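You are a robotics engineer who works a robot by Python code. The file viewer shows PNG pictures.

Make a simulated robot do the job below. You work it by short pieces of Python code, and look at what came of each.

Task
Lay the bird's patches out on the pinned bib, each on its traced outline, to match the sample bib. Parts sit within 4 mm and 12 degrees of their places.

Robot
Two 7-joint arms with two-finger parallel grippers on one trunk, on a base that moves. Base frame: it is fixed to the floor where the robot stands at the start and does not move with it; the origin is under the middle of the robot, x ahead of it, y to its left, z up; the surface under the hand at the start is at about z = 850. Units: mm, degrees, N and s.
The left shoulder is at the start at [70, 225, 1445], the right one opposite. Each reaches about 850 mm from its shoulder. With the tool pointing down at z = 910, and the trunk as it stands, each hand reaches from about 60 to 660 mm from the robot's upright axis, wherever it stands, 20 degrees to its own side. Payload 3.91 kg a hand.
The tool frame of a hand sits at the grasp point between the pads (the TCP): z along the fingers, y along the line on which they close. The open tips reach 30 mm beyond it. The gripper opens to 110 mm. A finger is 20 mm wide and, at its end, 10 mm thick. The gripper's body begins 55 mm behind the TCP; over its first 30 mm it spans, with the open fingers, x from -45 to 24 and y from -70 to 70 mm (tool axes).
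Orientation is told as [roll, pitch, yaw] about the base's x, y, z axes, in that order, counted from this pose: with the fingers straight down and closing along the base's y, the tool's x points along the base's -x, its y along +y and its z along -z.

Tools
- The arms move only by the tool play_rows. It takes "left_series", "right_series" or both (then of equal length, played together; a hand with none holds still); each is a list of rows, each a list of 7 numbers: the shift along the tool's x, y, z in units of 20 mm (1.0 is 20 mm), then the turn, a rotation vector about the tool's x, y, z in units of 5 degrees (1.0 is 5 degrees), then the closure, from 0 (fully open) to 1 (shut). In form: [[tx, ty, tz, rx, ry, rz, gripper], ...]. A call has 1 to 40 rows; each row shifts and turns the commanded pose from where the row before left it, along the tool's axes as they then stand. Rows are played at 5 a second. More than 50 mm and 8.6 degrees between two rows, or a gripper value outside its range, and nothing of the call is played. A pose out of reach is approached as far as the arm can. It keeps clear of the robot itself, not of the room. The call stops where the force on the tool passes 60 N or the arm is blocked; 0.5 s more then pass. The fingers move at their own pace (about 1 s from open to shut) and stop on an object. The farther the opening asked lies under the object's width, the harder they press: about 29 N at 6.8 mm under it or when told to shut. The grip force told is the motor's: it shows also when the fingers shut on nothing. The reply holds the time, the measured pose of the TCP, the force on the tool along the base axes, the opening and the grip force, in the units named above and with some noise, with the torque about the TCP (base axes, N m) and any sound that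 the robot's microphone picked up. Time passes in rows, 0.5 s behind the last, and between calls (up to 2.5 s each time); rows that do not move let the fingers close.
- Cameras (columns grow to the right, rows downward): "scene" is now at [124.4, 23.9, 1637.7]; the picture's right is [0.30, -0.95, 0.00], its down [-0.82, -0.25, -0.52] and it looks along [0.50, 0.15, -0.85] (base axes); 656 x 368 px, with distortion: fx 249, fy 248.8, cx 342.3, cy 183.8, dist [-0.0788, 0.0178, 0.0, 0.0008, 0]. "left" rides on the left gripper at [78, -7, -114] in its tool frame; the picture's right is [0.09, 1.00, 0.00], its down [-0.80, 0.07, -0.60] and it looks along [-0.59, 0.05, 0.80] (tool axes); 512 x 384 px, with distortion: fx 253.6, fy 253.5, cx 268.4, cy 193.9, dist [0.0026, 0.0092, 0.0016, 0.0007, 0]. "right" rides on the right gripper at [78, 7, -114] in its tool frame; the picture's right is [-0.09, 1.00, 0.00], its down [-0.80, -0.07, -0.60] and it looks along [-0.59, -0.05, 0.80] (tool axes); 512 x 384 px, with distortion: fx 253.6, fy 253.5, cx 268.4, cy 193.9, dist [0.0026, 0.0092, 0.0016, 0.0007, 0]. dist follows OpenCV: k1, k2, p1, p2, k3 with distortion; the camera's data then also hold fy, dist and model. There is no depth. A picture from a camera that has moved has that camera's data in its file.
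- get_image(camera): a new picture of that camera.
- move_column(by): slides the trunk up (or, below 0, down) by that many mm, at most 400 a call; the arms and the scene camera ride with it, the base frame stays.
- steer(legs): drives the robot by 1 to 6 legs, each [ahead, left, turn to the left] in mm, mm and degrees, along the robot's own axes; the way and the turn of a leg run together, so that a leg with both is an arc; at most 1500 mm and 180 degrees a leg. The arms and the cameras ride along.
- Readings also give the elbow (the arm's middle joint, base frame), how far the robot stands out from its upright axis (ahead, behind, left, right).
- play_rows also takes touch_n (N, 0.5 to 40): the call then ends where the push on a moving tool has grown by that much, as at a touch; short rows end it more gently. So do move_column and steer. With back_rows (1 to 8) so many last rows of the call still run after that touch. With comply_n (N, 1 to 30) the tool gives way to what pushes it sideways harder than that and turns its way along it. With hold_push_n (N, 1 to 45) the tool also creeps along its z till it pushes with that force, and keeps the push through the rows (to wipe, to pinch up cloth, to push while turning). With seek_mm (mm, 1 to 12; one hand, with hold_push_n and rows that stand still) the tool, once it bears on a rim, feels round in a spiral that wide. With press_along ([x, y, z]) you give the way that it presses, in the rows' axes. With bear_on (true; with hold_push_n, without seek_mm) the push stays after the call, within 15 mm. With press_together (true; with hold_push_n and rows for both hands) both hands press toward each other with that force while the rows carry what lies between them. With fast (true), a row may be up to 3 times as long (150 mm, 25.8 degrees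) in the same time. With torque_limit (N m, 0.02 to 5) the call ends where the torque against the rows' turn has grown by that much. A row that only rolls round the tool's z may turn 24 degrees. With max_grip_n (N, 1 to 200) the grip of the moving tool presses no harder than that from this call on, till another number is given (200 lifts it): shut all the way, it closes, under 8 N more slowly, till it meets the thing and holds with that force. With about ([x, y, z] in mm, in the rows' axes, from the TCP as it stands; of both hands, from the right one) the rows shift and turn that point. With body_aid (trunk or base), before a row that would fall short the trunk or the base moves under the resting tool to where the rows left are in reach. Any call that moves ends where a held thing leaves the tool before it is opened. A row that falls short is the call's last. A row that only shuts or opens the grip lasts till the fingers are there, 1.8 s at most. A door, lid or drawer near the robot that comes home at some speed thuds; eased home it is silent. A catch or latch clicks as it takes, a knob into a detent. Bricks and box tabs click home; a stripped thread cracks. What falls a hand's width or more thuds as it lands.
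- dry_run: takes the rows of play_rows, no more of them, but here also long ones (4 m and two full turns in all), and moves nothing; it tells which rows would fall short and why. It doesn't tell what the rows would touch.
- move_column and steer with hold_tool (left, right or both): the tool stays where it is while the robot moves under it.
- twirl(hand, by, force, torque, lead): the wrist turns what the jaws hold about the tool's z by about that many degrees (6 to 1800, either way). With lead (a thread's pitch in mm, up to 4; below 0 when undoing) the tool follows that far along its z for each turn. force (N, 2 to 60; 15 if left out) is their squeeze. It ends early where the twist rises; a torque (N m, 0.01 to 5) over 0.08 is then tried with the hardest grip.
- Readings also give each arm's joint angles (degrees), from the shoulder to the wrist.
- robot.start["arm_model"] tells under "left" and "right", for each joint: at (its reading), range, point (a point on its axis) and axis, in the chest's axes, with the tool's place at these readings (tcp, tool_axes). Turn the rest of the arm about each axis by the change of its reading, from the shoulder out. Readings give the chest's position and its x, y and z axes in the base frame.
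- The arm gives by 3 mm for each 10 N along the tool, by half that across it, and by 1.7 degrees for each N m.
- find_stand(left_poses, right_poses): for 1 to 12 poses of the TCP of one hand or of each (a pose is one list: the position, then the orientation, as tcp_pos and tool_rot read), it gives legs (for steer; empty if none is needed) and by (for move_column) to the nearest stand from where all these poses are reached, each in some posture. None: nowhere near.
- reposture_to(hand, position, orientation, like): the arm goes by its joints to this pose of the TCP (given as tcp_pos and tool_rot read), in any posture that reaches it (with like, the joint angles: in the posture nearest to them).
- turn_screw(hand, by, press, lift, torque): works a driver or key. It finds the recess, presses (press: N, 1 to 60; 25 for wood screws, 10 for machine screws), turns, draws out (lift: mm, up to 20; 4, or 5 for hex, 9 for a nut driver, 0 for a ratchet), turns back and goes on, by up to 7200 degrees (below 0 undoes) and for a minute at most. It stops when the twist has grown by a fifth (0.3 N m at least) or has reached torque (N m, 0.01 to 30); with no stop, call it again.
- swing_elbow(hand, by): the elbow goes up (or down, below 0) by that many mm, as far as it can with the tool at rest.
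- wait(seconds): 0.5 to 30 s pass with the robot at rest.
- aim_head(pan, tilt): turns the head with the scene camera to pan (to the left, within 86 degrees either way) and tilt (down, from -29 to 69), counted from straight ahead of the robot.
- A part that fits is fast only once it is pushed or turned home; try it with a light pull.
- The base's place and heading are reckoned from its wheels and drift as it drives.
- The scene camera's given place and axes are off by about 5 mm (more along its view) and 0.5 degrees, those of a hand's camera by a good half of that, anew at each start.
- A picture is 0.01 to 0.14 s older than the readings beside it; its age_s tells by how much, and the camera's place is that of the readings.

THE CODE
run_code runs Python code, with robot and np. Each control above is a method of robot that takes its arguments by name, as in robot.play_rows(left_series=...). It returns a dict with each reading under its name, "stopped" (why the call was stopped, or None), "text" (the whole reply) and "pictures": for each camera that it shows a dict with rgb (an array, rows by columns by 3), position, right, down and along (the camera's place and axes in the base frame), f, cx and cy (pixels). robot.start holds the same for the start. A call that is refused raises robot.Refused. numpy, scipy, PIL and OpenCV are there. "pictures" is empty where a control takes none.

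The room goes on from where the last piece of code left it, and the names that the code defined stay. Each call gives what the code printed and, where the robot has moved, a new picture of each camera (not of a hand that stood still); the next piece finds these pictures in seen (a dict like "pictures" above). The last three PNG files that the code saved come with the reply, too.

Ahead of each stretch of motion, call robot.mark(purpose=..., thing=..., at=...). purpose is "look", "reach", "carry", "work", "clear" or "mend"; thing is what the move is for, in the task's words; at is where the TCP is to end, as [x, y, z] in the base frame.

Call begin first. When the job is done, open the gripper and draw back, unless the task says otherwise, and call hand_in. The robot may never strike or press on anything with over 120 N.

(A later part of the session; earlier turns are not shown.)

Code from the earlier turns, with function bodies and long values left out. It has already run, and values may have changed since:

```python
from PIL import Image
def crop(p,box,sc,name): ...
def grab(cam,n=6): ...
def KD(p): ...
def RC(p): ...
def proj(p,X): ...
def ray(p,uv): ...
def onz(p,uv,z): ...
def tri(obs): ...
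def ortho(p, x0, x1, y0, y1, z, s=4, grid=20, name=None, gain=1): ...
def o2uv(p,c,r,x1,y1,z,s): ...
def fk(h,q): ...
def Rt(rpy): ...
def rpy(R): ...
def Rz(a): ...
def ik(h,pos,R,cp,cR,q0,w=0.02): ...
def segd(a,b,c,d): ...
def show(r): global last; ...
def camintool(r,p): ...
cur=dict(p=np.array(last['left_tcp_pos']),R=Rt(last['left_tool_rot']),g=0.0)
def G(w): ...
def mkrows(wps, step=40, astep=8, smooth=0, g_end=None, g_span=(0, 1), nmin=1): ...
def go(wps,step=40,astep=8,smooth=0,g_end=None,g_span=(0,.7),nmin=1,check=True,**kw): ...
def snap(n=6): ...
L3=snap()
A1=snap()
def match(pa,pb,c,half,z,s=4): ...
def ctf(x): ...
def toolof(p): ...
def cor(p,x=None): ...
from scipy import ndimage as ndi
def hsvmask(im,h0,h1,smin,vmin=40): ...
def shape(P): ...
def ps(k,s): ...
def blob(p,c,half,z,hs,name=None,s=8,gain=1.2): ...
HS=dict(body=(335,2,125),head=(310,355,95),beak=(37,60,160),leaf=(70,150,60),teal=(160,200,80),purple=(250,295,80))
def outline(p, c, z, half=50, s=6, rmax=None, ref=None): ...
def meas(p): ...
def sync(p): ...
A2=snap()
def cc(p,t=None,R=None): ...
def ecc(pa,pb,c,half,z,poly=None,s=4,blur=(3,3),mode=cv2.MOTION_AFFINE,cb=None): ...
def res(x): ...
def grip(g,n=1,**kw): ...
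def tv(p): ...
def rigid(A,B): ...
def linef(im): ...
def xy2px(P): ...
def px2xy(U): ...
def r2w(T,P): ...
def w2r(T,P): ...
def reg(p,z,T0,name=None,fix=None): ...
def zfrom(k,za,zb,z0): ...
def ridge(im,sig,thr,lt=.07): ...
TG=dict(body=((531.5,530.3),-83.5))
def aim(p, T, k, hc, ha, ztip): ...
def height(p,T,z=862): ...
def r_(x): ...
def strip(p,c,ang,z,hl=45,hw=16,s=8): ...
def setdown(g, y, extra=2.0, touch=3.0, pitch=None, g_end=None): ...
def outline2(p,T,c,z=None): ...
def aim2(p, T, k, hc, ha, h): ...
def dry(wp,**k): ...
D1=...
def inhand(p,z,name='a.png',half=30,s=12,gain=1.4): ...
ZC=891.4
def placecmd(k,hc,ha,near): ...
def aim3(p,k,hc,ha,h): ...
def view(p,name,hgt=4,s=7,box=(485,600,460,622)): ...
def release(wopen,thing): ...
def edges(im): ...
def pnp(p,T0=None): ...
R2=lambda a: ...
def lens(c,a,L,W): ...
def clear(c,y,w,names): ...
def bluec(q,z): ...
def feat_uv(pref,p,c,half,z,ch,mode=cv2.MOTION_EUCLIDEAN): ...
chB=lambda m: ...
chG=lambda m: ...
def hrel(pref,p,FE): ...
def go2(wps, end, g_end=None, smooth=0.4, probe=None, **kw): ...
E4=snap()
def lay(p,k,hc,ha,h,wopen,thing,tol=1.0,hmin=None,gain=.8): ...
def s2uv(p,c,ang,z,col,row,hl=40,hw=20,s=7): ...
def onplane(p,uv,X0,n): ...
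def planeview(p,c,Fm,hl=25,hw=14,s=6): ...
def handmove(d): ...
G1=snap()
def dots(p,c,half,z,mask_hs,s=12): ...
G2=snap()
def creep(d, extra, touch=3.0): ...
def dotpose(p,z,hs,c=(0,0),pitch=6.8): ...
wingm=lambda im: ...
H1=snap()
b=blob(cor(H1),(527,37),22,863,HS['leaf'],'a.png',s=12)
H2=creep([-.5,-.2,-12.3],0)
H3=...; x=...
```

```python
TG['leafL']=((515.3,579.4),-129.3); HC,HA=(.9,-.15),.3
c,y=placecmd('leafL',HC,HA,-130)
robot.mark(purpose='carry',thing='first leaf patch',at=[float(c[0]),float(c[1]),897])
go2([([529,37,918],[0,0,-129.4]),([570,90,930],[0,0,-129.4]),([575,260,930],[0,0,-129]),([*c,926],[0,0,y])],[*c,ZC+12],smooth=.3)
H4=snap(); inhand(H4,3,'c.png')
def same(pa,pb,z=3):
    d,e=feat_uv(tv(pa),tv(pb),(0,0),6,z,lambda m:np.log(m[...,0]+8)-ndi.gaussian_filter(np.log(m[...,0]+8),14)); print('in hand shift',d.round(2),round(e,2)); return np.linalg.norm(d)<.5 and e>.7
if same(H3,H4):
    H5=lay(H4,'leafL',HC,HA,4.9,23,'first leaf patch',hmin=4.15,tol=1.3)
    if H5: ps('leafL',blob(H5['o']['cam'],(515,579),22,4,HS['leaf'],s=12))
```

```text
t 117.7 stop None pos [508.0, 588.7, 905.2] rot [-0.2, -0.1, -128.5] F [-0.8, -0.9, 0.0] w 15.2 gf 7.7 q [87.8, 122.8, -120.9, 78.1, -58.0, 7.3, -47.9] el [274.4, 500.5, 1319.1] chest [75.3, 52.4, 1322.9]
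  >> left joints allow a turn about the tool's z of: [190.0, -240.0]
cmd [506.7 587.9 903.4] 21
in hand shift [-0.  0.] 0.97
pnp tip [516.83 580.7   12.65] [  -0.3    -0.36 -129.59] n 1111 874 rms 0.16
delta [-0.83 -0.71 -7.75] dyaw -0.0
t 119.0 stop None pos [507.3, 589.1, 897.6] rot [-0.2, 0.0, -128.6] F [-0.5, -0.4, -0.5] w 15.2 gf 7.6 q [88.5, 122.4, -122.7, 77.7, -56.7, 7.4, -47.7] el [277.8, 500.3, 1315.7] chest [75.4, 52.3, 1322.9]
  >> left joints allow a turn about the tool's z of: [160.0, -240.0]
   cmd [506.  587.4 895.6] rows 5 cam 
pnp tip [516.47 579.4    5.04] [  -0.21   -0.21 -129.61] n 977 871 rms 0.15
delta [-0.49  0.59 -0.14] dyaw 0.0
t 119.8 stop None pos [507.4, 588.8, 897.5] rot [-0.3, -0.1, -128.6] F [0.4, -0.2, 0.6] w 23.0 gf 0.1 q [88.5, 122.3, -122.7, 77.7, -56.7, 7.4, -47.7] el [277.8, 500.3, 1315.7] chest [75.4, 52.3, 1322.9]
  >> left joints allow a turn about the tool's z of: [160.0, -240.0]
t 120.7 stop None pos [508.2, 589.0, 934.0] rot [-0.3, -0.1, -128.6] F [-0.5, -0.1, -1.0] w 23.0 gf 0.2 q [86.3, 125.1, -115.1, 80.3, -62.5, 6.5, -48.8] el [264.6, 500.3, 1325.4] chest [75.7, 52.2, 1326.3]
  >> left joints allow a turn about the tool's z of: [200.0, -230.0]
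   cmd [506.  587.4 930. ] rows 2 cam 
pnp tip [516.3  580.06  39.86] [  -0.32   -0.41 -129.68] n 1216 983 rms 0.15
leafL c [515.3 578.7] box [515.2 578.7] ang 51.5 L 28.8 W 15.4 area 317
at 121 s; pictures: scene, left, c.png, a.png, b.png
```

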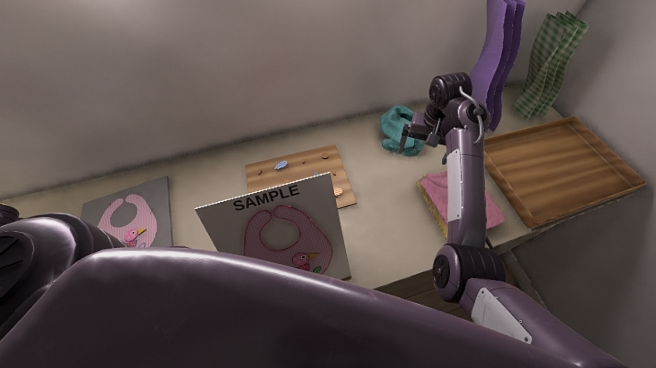

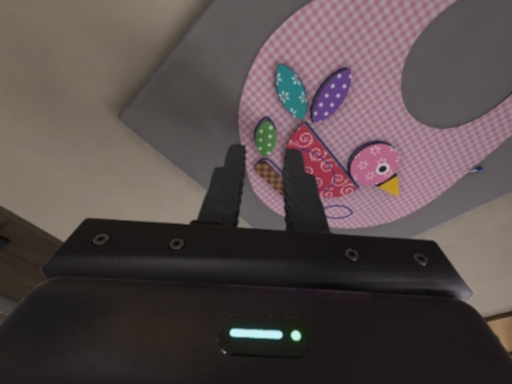

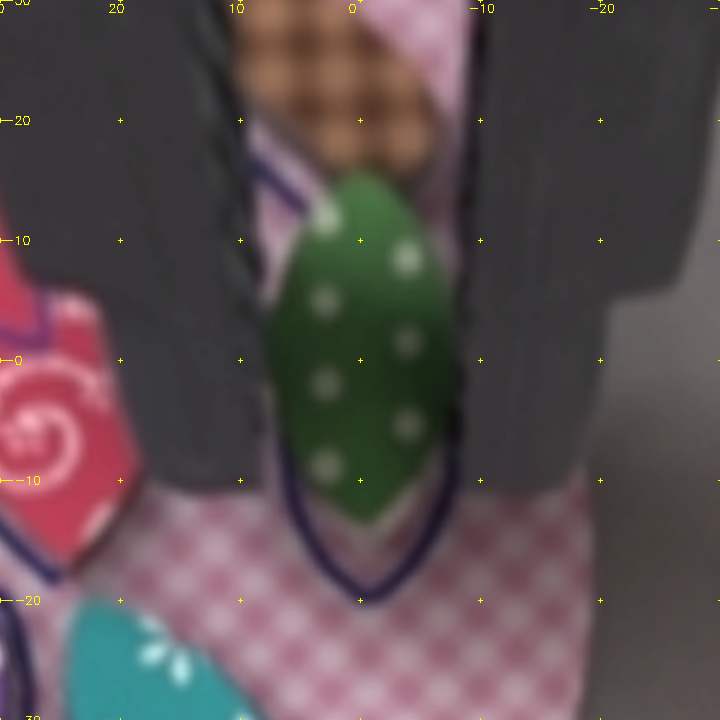

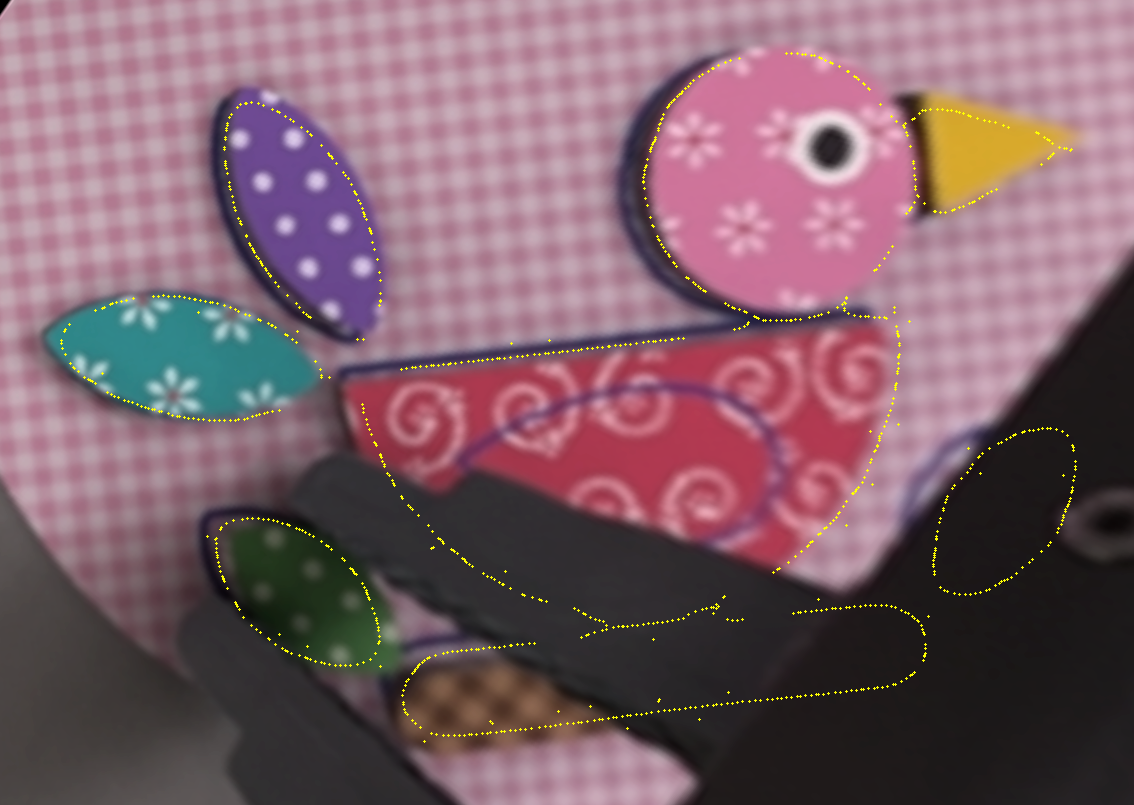

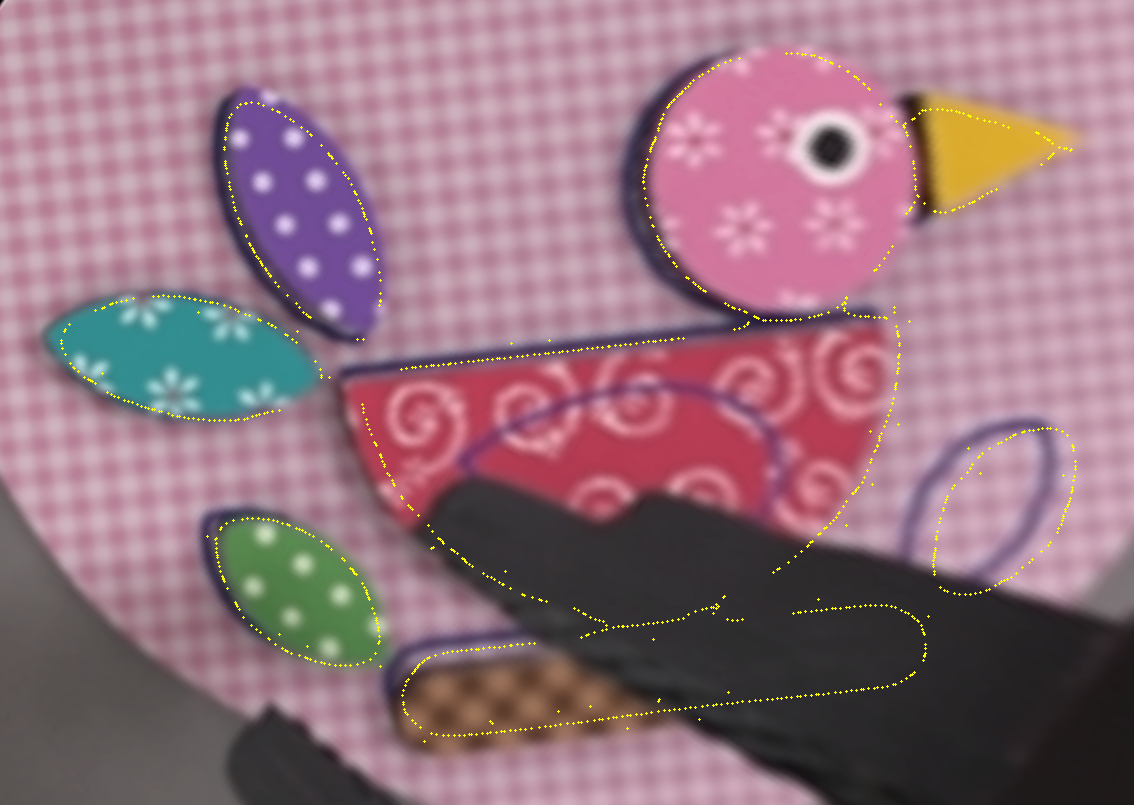

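```python
robot.mark(purpose='reach',thing='second leaf patch',at=[531,-26,890])
go2([([580,260,930],[0,0,-126]),([575,0,926],[0,0,-122.5]),([534,-27,918],[0,0,-122])],[531,-27,901],g_end=G(27),smooth=.3,probe=[([625,-90,895],[0,0,-125])])
I1=snap(); inhand(I1,-9); print(meas(I1)); x=dotpose(I1,-9,HS['leaf'])
```

```text
t 125.5 stop None pos [530.6, -24.7, 901.9] rot [-0.3, 0.2, -122.3] F [0.9, 0.1, 0.0] w 26.2 gf 0.1 q [86.5, 42.2, -115.9, 103.3, -63.1, -8.9, 60.8] el [550.3, 230.6, 1300.9] chest [76.8, 49.2, 1322.9]
  >> left joints allow a turn about the tool's z of: [240.0, -120.0]
cmd [531. -27. 901.] 22
[531.32877816 -25.65460914 901.90490121]
6 [ 2.   0.4 -8.2 -1.1 -0.7 -0. ] 0.03
 c [1.6 0.8] box [1.7 0.9] ang 0.6 L 29.2 W 15.9 area 343
at 125 s; pictures: scene, left, a.png
```

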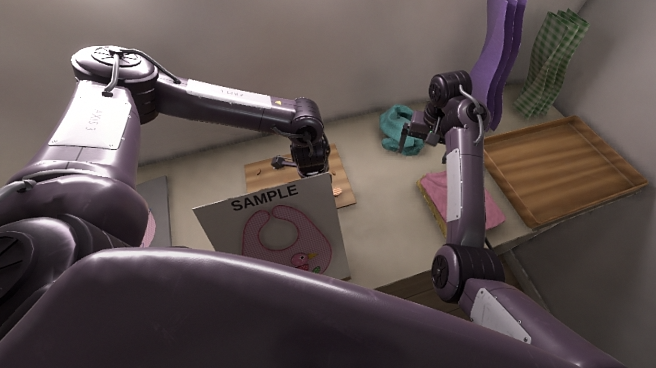

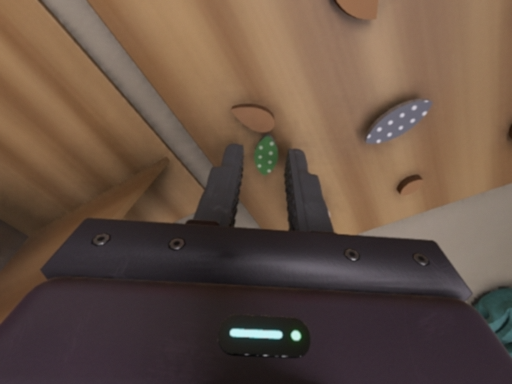

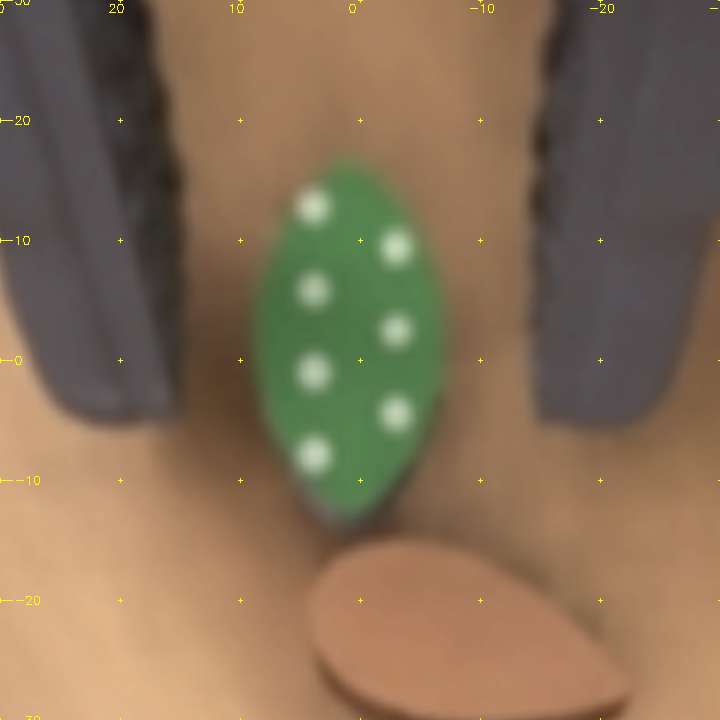

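```python
I2=creep([2.6,.7,-11.7],0)
x=dotpose(I2,3,HS['leaf'])
if x[2]>1.5:
    grip(1.0,max_grip_n=6); I3=snap(); inhand(I3,3.4); x=dotpose(I3,3.4,HS['leaf'])
```

```text
t 126.7 stop None pos [529.4, -28.3, 890.0] rot [-0.3, 0.1, -122.3] F [0.5, -0.2, 0.5] w 26.2 gf 0.1 q [85.0, 41.1, -116.2, 101.6, -61.8, -9.5, 60.3] el [551.5, 222.3, 1291.6] chest [76.7, 49.2, 1322.9]
  >> left joints allow a turn about the tool's z of: [240.0, -120.0]
rows 3 5 went [  2.6   0.7 -11.7] meas [529.6 -29.  890.3]
5 [-0.8 -0.6  2.9  0.2 -1.1 -0.2] 0.04
 c [-1.6 -0.2] box [-1.5 -0.2] ang 0.8 L 28.9 W 16.1 area 341
t 128.1 stop None pos [529.5, -28.2, 889.8] rot [-0.2, -0.1, -122.0] F [0.6, -0.7, -0.1] w 15.5 gf 3.6 q [84.8, 41.4, -116.0, 101.7, -61.7, -9.6, 60.4] el [551.9, 224.3, 1294.5] chest [76.8, 49.2, 1322.9]
  >> left joints allow a turn about the tool's z of: [240.0, -120.0]
6 [-1.6 -0.7  4.9 -0.8  0.3 -1.2] 0.04
 c [-1.5 -0.1] box [-1.5  0.1] ang -0.7 L 28.8 W 15.9 area 342
at 128 s; pictures: scene, left, a.png
```

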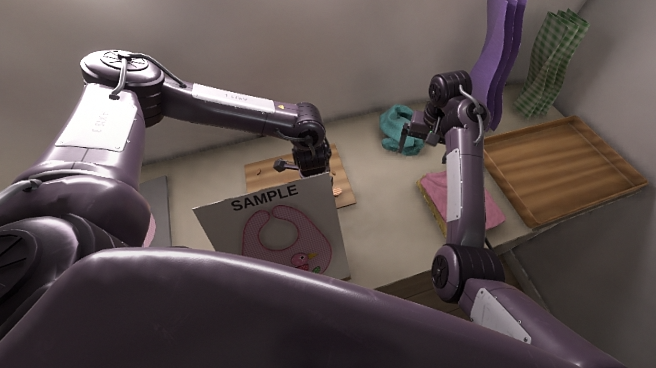

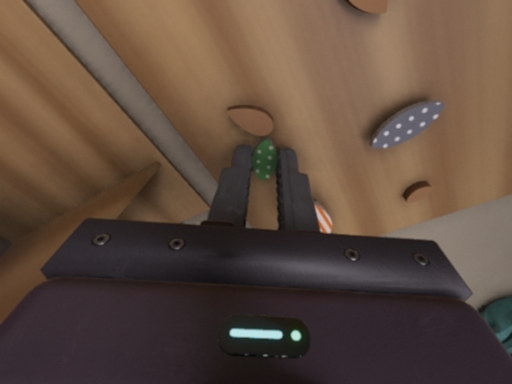

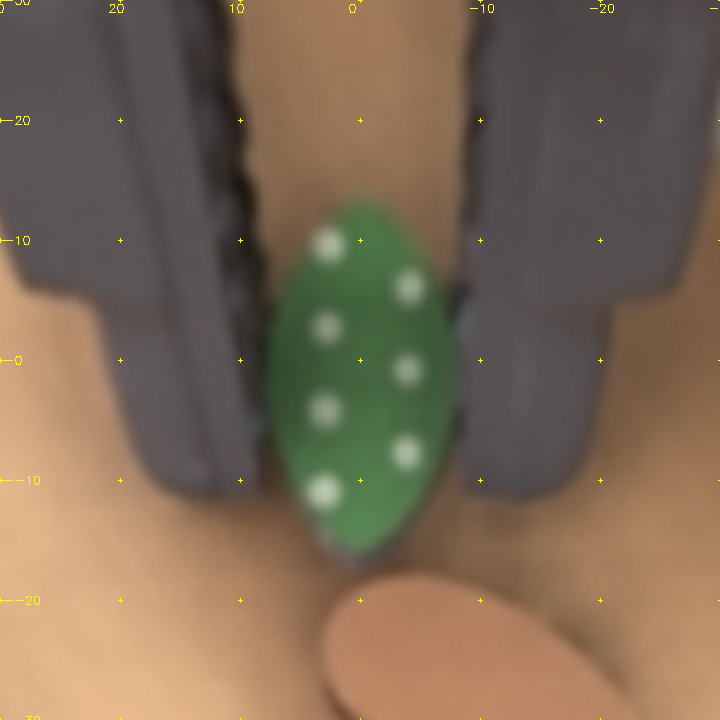

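```python
TG['leafR']=((527.0,478.7),-218.0); HC,HA=(-1.3,-.1),-1.2
c,y=placecmd('leafR',HC,HA,-217)
robot.mark(purpose='carry',thing='second leaf patch',at=[float(c[0]),float(c[1]),897])
go2([([532,-29,920],[0,0,-122]),([580,0,930],[0,0,-125]),([585,260,930],[0,0,-175]),([*c,926],[0,0,y])],[*c,ZC+12],smooth=.3)
I4=snap(); inhand(I4,3,'c.png')
if same(I3,I4):
    I5=lay(I4,'leafR',HC,HA,4.9,23,'second leaf patch',hmin=4.15,tol=1.3)
    if I5: ps('leafR',blob(I5['o']['cam'],(527,479),22,4,HS['leaf'],s=12))
```

```text
t 132.6 stop None pos [518.4, 488.2, 905.1] rot [-0.1, -0.2, 144.0] F [-0.5, 0.7, -0.4] w 15.5 gf 3.2 q [86.3, 123.0, -119.1, 96.8, -57.8, -1.8, -119.6] el [275.4, 498.6, 1326.5] chest [75.7, 51.8, 1323.5]
  >> left joints allow a turn about the tool's z of: [60.0, -300.0]
cmd [518.1 487.5 903.4] 21
in hand shift [-0.03  0.02] 0.98
pnp tip [525.34 479.23  12.49] [ -0.34  -0.28 142.94] n 775 931 rms 0.15
delta [ 0.55  0.18 -7.59] dyaw 0.3
t 133.7 stop None pos [518.3, 489.7, 898.1] rot [-0.1, -0.2, 144.0] F [-0.8, -0.7, 0.5] w 15.5 gf 3.7 q [86.6, 122.1, -120.6, 95.8, -56.4, -1.6, -119.6] el [279.6, 501.0, 1323.0] chest [75.8, 51.8, 1323.4]
  >> left joints allow a turn about the tool's z of: [60.0, -300.0]
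   cmd [518.6 487.6 895.8] rows 4 cam 
pnp tip [526.34 479.94   5.57] [ -0.32  -0.37 143.07] n 726 952 rms 0.12
delta [-0.43 -0.55 -0.67] dyaw 0.1
t 134.3 stop None pos [518.1, 489.9, 898.1] rot [0.0, -0.2, 144.5] F [0.3, -1.0, -0.1] w 22.6 gf 0.0 q [86.6, 122.1, -120.6, 95.8, -56.5, -1.6, -119.1] el [279.6, 501.0, 1323.0] chest [75.7, 51.9, 1323.4]
  >> left joints allow a turn about the tool's z of: [60.0, -300.0]
t 135.2 stop None pos [519.4, 489.5, 931.7] rot [0.0, -0.2, 144.5] F [0.0, -0.2, 0.2] w 22.6 gf 0.0 q [85.4, 125.4, -113.3, 98.9, -62.9, -1.6, -119.3] el [260.0, 498.9, 1330.5] chest [75.5, 51.7, 1323.4]
  >> left joints allow a turn about the tool's z of: [60.0, -300.0]
   cmd [518.6 487.6 930. ] rows 2 cam 
pnp tip [525.94 479.92  39.49] [ -0.29  -0.31 143.51] n 766 1122 rms 0.12
leafR c [526.4 480.5] box [526.3 480.3] ang -37.6 L 28.7 W 15.7 area 317
at 135 s; pictures: scene, left, c.png, a.png, b.png
```

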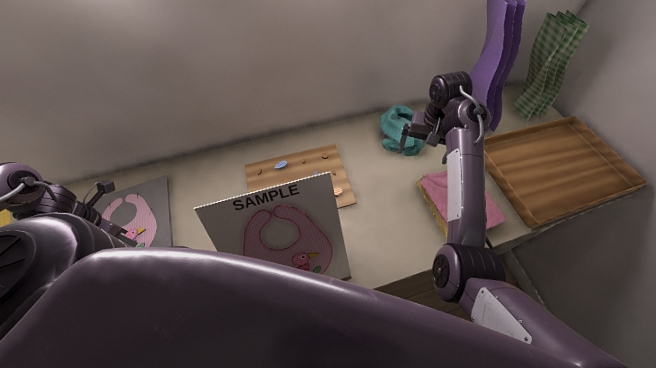

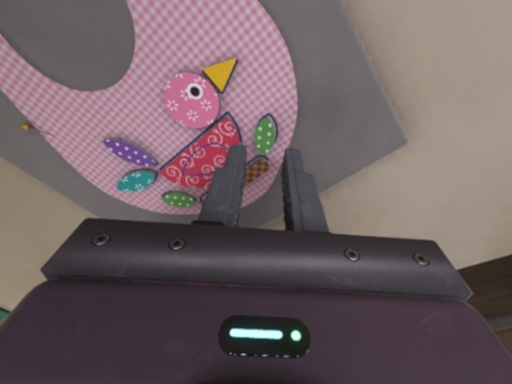

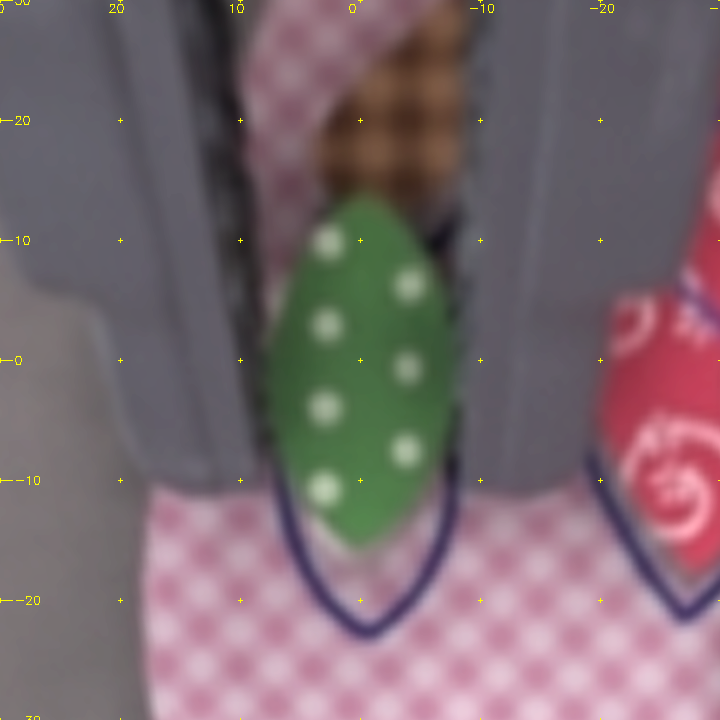

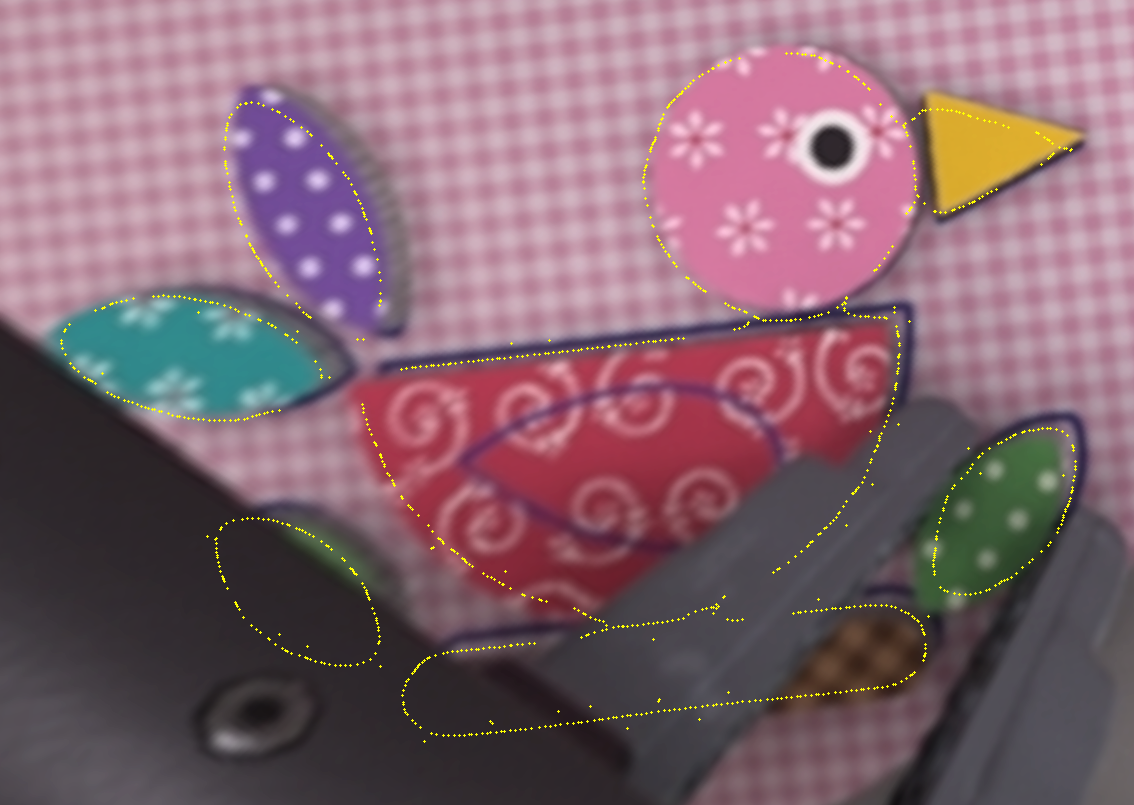

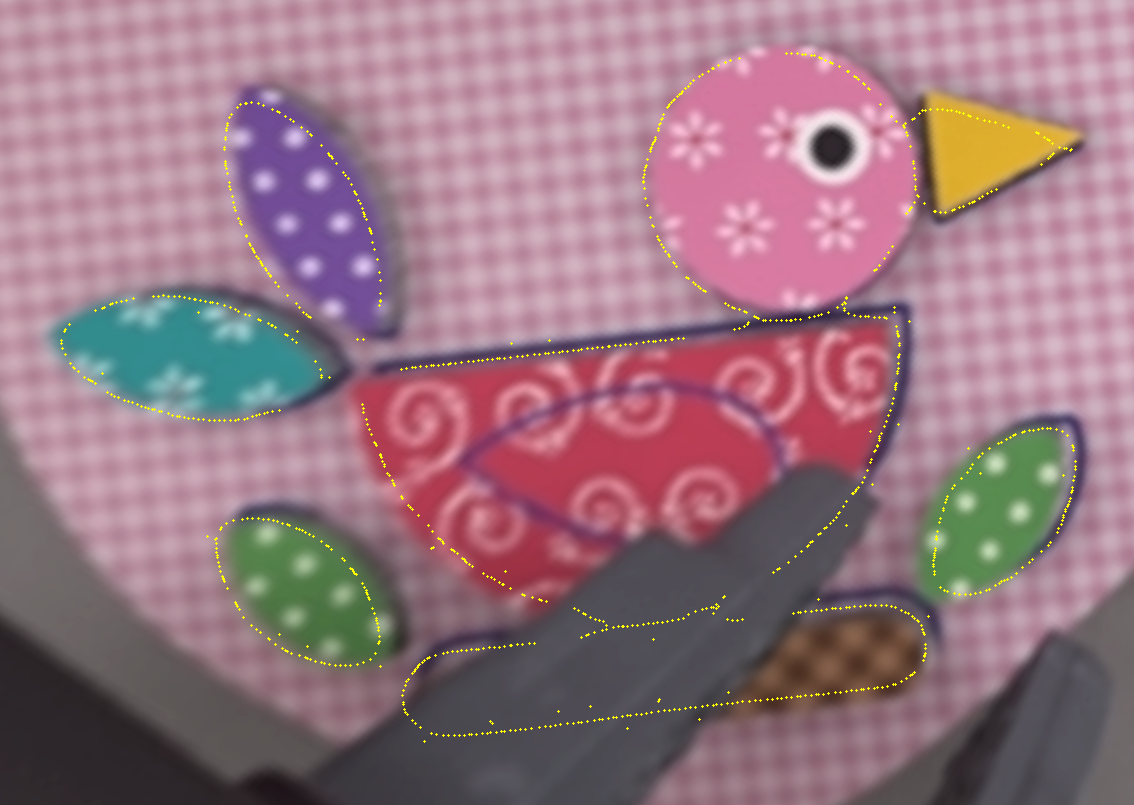

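```python
w_=onz(cor(L3),[o2uv(L3,868,717,740,190,865,3.5),o2uv(L3,1040,709,740,190,865,3.5)],869.4); cW=w_[0]+(w_[1]-w_[0])*.63; print(w_,cW)
robot.mark(purpose='reach',thing='wing patch',at=[float(cW[0]),float(cW[1]),896])
go2([([585,260,930],[0,0,-165]),([578,-40,928],[0,0,-96]),([cW[0]+2,cW[1]-1,924],[0,0,-87])],[cW[0],cW[1]-1,907],g_end=G(35),smooth=.3,probe=[([625,-90,895],[0,0,-90])])
J1=snap(); inhand(J1,-8.5,half=36,s=10); print(meas(J1))
```

```text
[[ 539.49342996  -53.8681978   869.4       ]
 [ 541.67415632 -102.21367343  869.4       ]] [540.86728756 -84.32584745 869.4       ]
t 139.9 stop None pos [540.3, -85.0, 906.9] rot [0.1, 0.2, -87.0] F [0.7, 0.5, 0.1] w 35.5 gf 0.1 q [81.8, 33.1, -107.5, 92.0, -68.3, -7.8, 95.1] el [549.1, 180.8, 1281.4] chest [76.2, 48.0, 1324.9]
  >> left joints allow a turn about the tool's z of: [280.0, -80.0]
cmd [540.9 -85.3 907. ] 22
[540.59959578 -85.18084228 906.70654616]
at 140 s; pictures: scene, left, a.png
```

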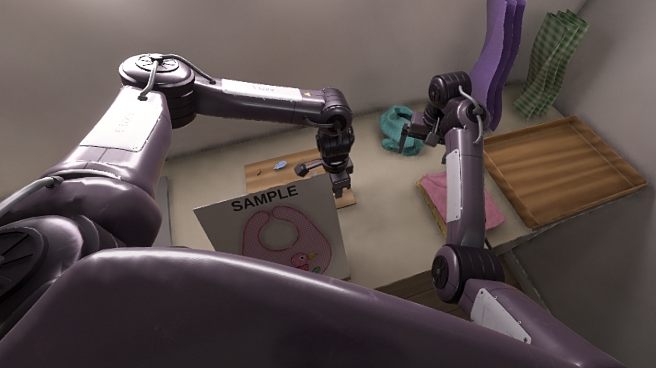

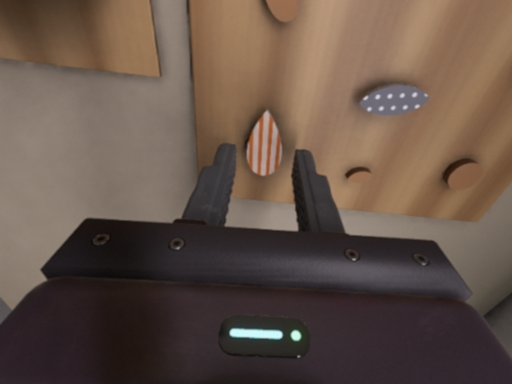

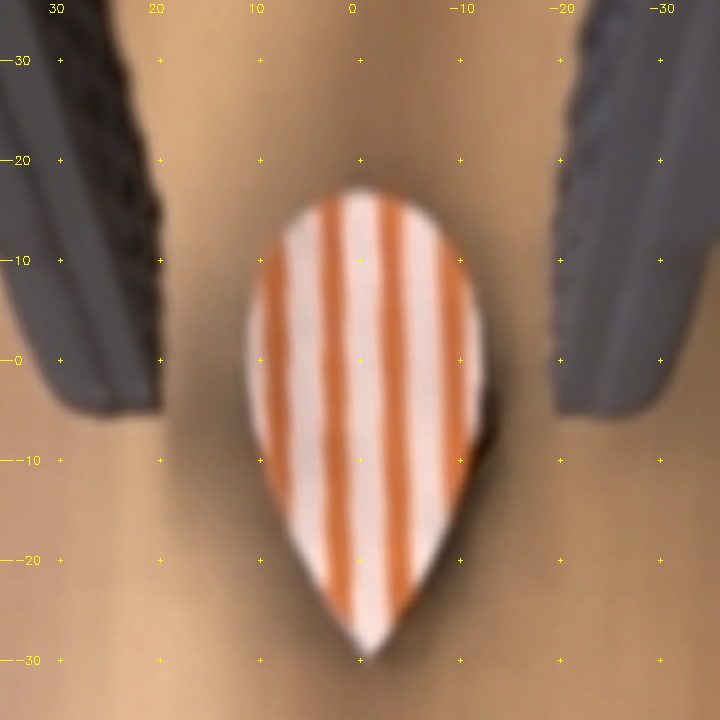

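```python
J2=creep([-.5,-.4,-10.1],0)
grip(1.0,max_grip_n=7); J3=snap(); inhand(J3,3,half=36,s=10)
```

```text
t 141.3 stop None pos [540.4, -83.5, 897.0] rot [0.1, 0.2, -86.9] F [-0.3, -0.6, -0.3] w 35.5 gf 0.1 q [80.7, 32.9, -107.9, 91.2, -67.2, -8.5, 94.5] el [548.9, 179.0, 1276.6] chest [76.2, 48.2, 1324.9]
  >> left joints allow a turn about the tool's z of: [280.0, -80.0]
rows 3 5 went [ -0.5  -0.4 -10.1] meas [540.2 -83.6 897.2]
t 142.9 stop None pos [540.0, -84.2, 897.2] rot [-0.1, 0.1, -87.0] F [-0.5, 0.1, 0.1] w 22.8 gf 5.9 q [80.6, 33.0, -107.8, 91.3, -67.2, -8.6, 94.4] el [548.5, 182.2, 1276.2] chest [76.2, 48.1, 1324.9]
  >> left joints allow a turn about the tool's z of: [280.0, -80.0]
at 143 s; pictures: scene, left, a.png
```

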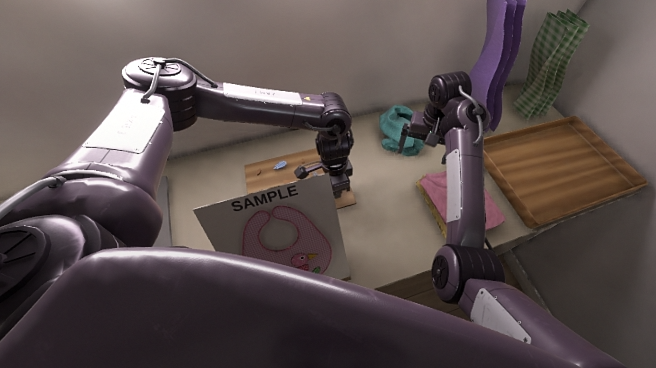

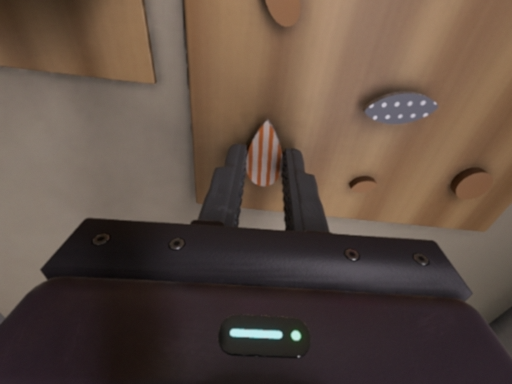

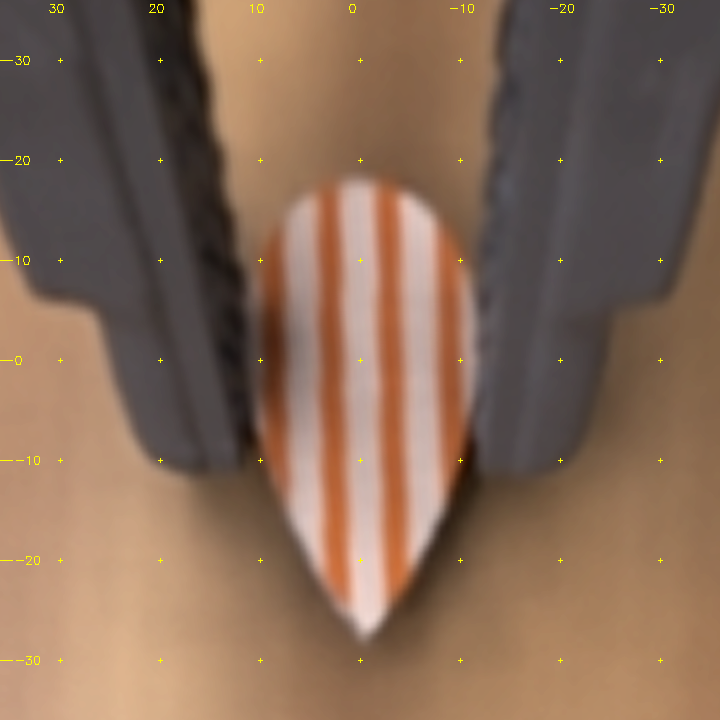

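```python
TG['wing']=((533.7,532.8),-91.6); HC,HA=(-5.0,-.15),.9
c,y=placecmd('wing',HC,HA,-90)
robot.mark(purpose='carry',thing='wing patch',at=[float(c[0]),float(c[1]),898])
go2([([543,-85,924],[0,0,-87]),([582,-45,930],[0,0,-87.3]),([585,260,930],[0,0,-90]),([*c,927],[0,0,y])],[*c,ZC+13],smooth=.3)
J4=snap(); inhand(J4,3,'c.png',half=36,s=10); aim3(J4,'wing',HC,HA,5.3); view(J4,'a.png')
```

```text
t 147.9 stop None pos [524.4, 538.1, 906.1] rot [-0.2, 0.2, -91.7] F [0.1, -0.3, 0.3] w 22.8 gf 6.2 q [84.0, 120.6, -119.4, 86.9, -55.6, 4.6, -1.2] el [285.9, 499.3, 1332.2] chest [74.8, 51.6, 1325.9]
  >> left joints allow a turn about the tool's z of: [190.0, -190.0]
cmd [525.1 536.  904.4] 23
pnp tip [532.96 528.45  13.21] [ -0.42  -0.   -92.7 ] n 1040 405 rms 0.15
delta [ 0.69 -0.64 -7.91] dyaw 0.2
at 148 s; pictures: scene, left, c.png, a.png
```

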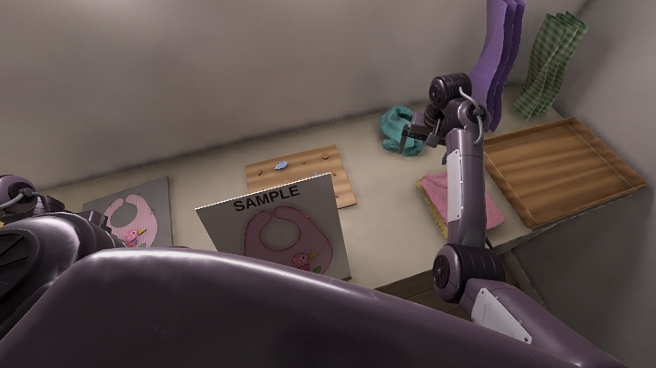

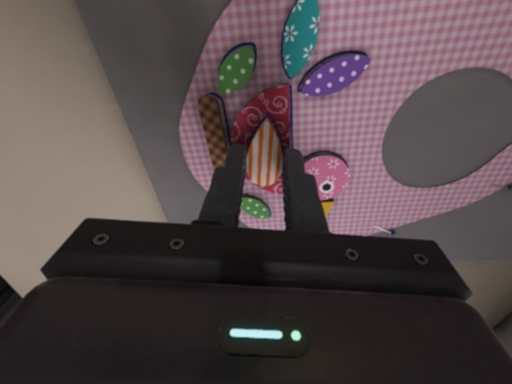

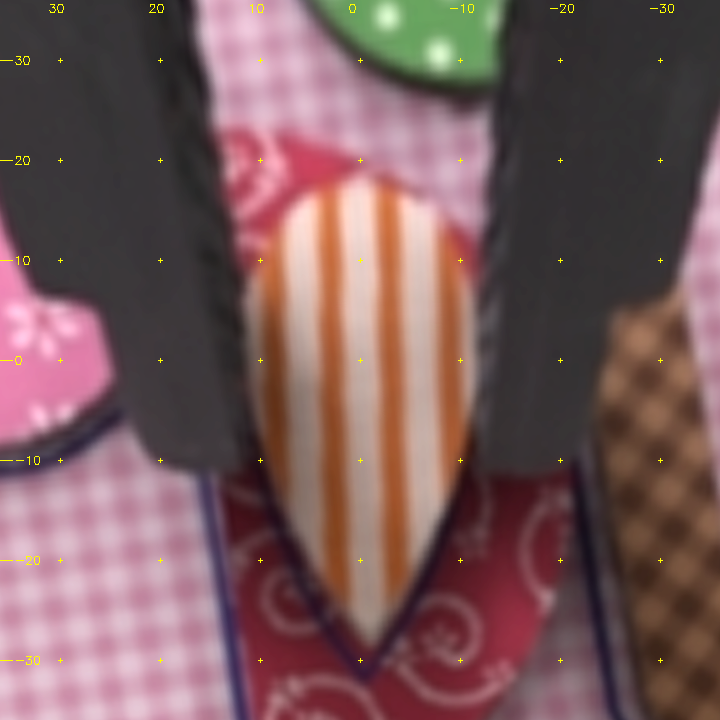

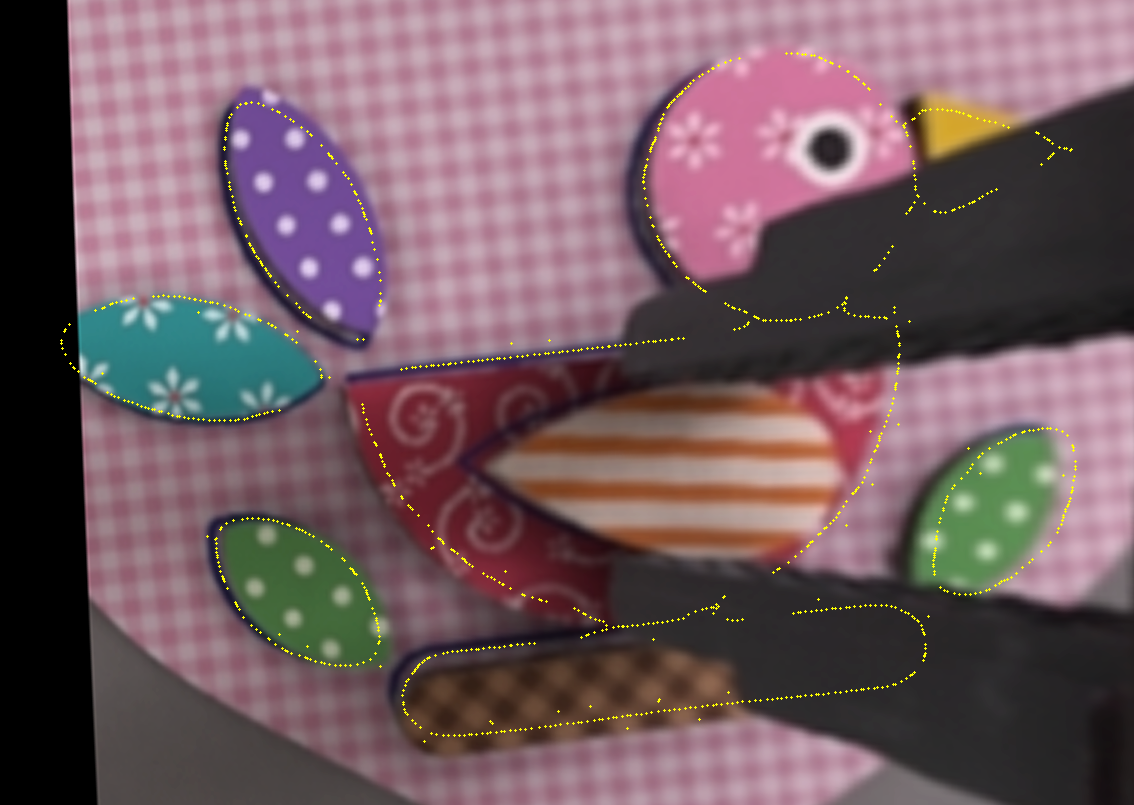

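```python
def release(wopen,thing):
    robot.mark(purpose='clear',thing=thing,at=[530,548,1060])
    grip(G(wopen)); snap(3); e=[0,0,cur['yaw']]
    go([(np.r_[cur['p'][:2],935],e),([530,548,1060],e)],step=28,g_end=0.0,g_span=(.2,1))
    p=snap(10); view(p,'b.png'); return p
J5=lay(J4,'wing',HC,HA,5.5,31,'wing patch',hmin=4.3,tol=1.3)
if J5: ortho(J5['o']['cam'],470,610,450,630,4,6,grid=0,name='c.png',gain=1.2)
```

```text
pnp tip [532.96 528.45  13.21] [ -0.42  -0.   -92.7 ] n 1040 405 rms 0.15
delta [ 0.69 -0.64 -7.71] dyaw 0.2
t 148.9 stop None pos [527.5, 537.4, 898.6] rot [-0.2, 0.2, -91.8] F [-0.3, -0.2, 0.3] w 22.8 gf 6.6 q [84.5, 119.6, -121.0, 86.2, -54.4, 4.7, -0.7] el [290.8, 501.5, 1332.8] chest [74.8, 51.7, 1325.9]
  >> left joints allow a turn about the tool's z of: [190.0, -190.0]
   cmd [525.7 535.5 896.7] rows 4 cam 
pnp tip [535.32 526.56   6.32] [ -0.39   0.03 -92.71] n 1047 434 rms 0.14
delta [-1.71  1.21 -0.82] dyaw 0.2
at 149 s; pictures: scene, left, a.png
```

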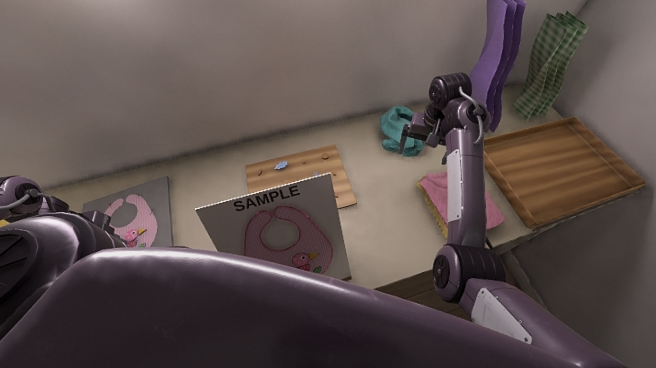

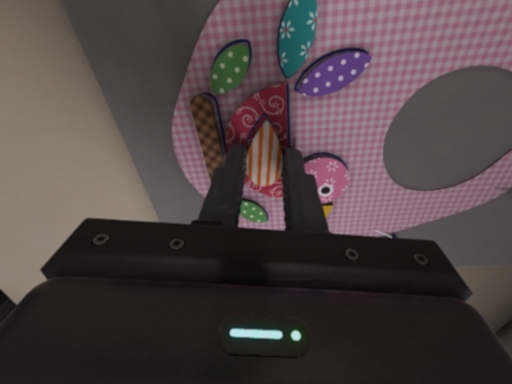

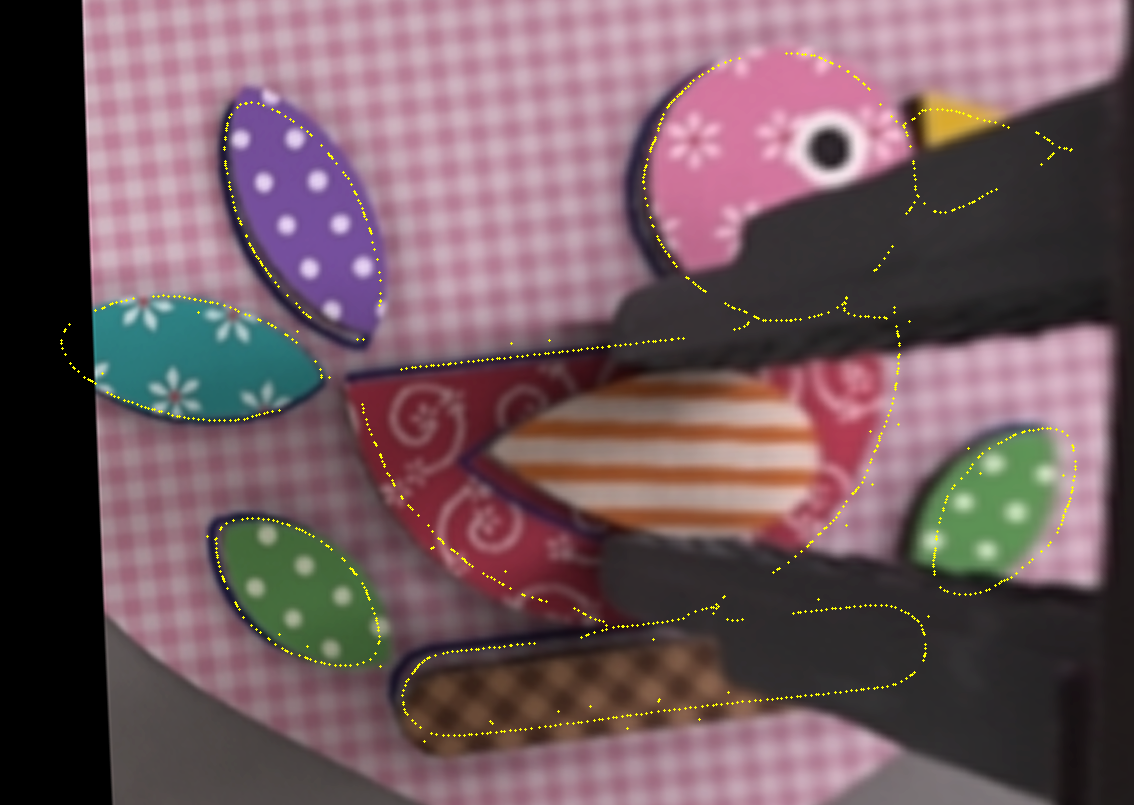

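```python
go([(cur['p']+[-1.7,1.3,-.4],[0,0,cur['yaw']])],check=False,nmin=2)
p=snap(); d,dy=aim3(p,'wing',HC,HA,5.5)
if np.linalg.norm(d[:2])<1.5 and last['left_contact_force'][2]<2.5 and p['o']['tip'][2]>4.3:
    J5=release(31,'wing patch'); ortho(J5['o']['cam'],470,610,450,630,4,6,grid=0,name='c.png',gain=1.2)
```

```text
t 149.5 stop None pos [526.2, 537.1, 900.2] rot [-0.1, 0.1, -91.8] F [1.4, -0.8, 3.2] w 22.8 gf 6.2 q [84.5, 119.7, -121.2, 86.2, -54.1, 4.9, -0.9] el [290.8, 501.5, 1332.8] chest [74.8, 51.1, 1326.0]
  >> left joints allow a turn about the tool's z of: [190.0, -190.0]
   cmd [524.  536.8 896.3] rows 2 cam 
pnp tip [534.89 526.82   5.76] [ -0.26   0.01 -92.71] n 1074 383 rms 0.15
delta [-1.27  0.96 -0.26] dyaw 0.2
at 150 s; pictures: scene
```

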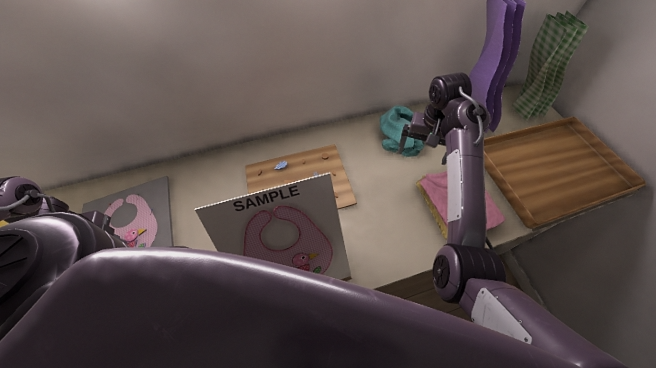

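```python
J5=release(31,'wing patch'); ortho(J5['o']['cam'],470,610,450,630,4,6,grid=0,name='c.png',gain=1.2)
ortho(J5['o']['cam'],512,555,500,565,8,14,grid=5,name='a.png',gain=1.2)
```

```text
t 150.8 stop None pos [523.8, 536.6, 898.2] rot [-0.2, 0.1, -91.8] F [-0.4, 0.2, 0.1] w 30.7 gf 0.0 q [84.5, 119.6, -121.4, 86.1, -54.0, 4.9, -0.9] el [290.8, 501.5, 1332.8] chest [74.8, 51.8, 1325.9]
  >> left joints allow a turn about the tool's z of: [190.0, -190.0]
t 153.4 stop None pos [529.8, 549.7, 1061.4] rot [0.0, 0.4, -91.6] F [-0.1, -0.8, 0.3] w 110.1 gf 0.0 q [61.5, 130.6, -85.8, 95.2, -70.3, 16.0, 0.0] el [255.0, 486.3, 1412.7] chest [74.8, 52.3, 1324.2]
  >> left joints allow a turn about the tool's z of: [240.0, -170.0]
   cmd [ 530.  548. 1060.] rows 8 cam 
pnp tip [537.56 539.27 166.74] [ -0.1    0.28 -92.62] n 672 122 rms 0.17
at 153 s; pictures: scene, left, b.png, c.png, a.png
```

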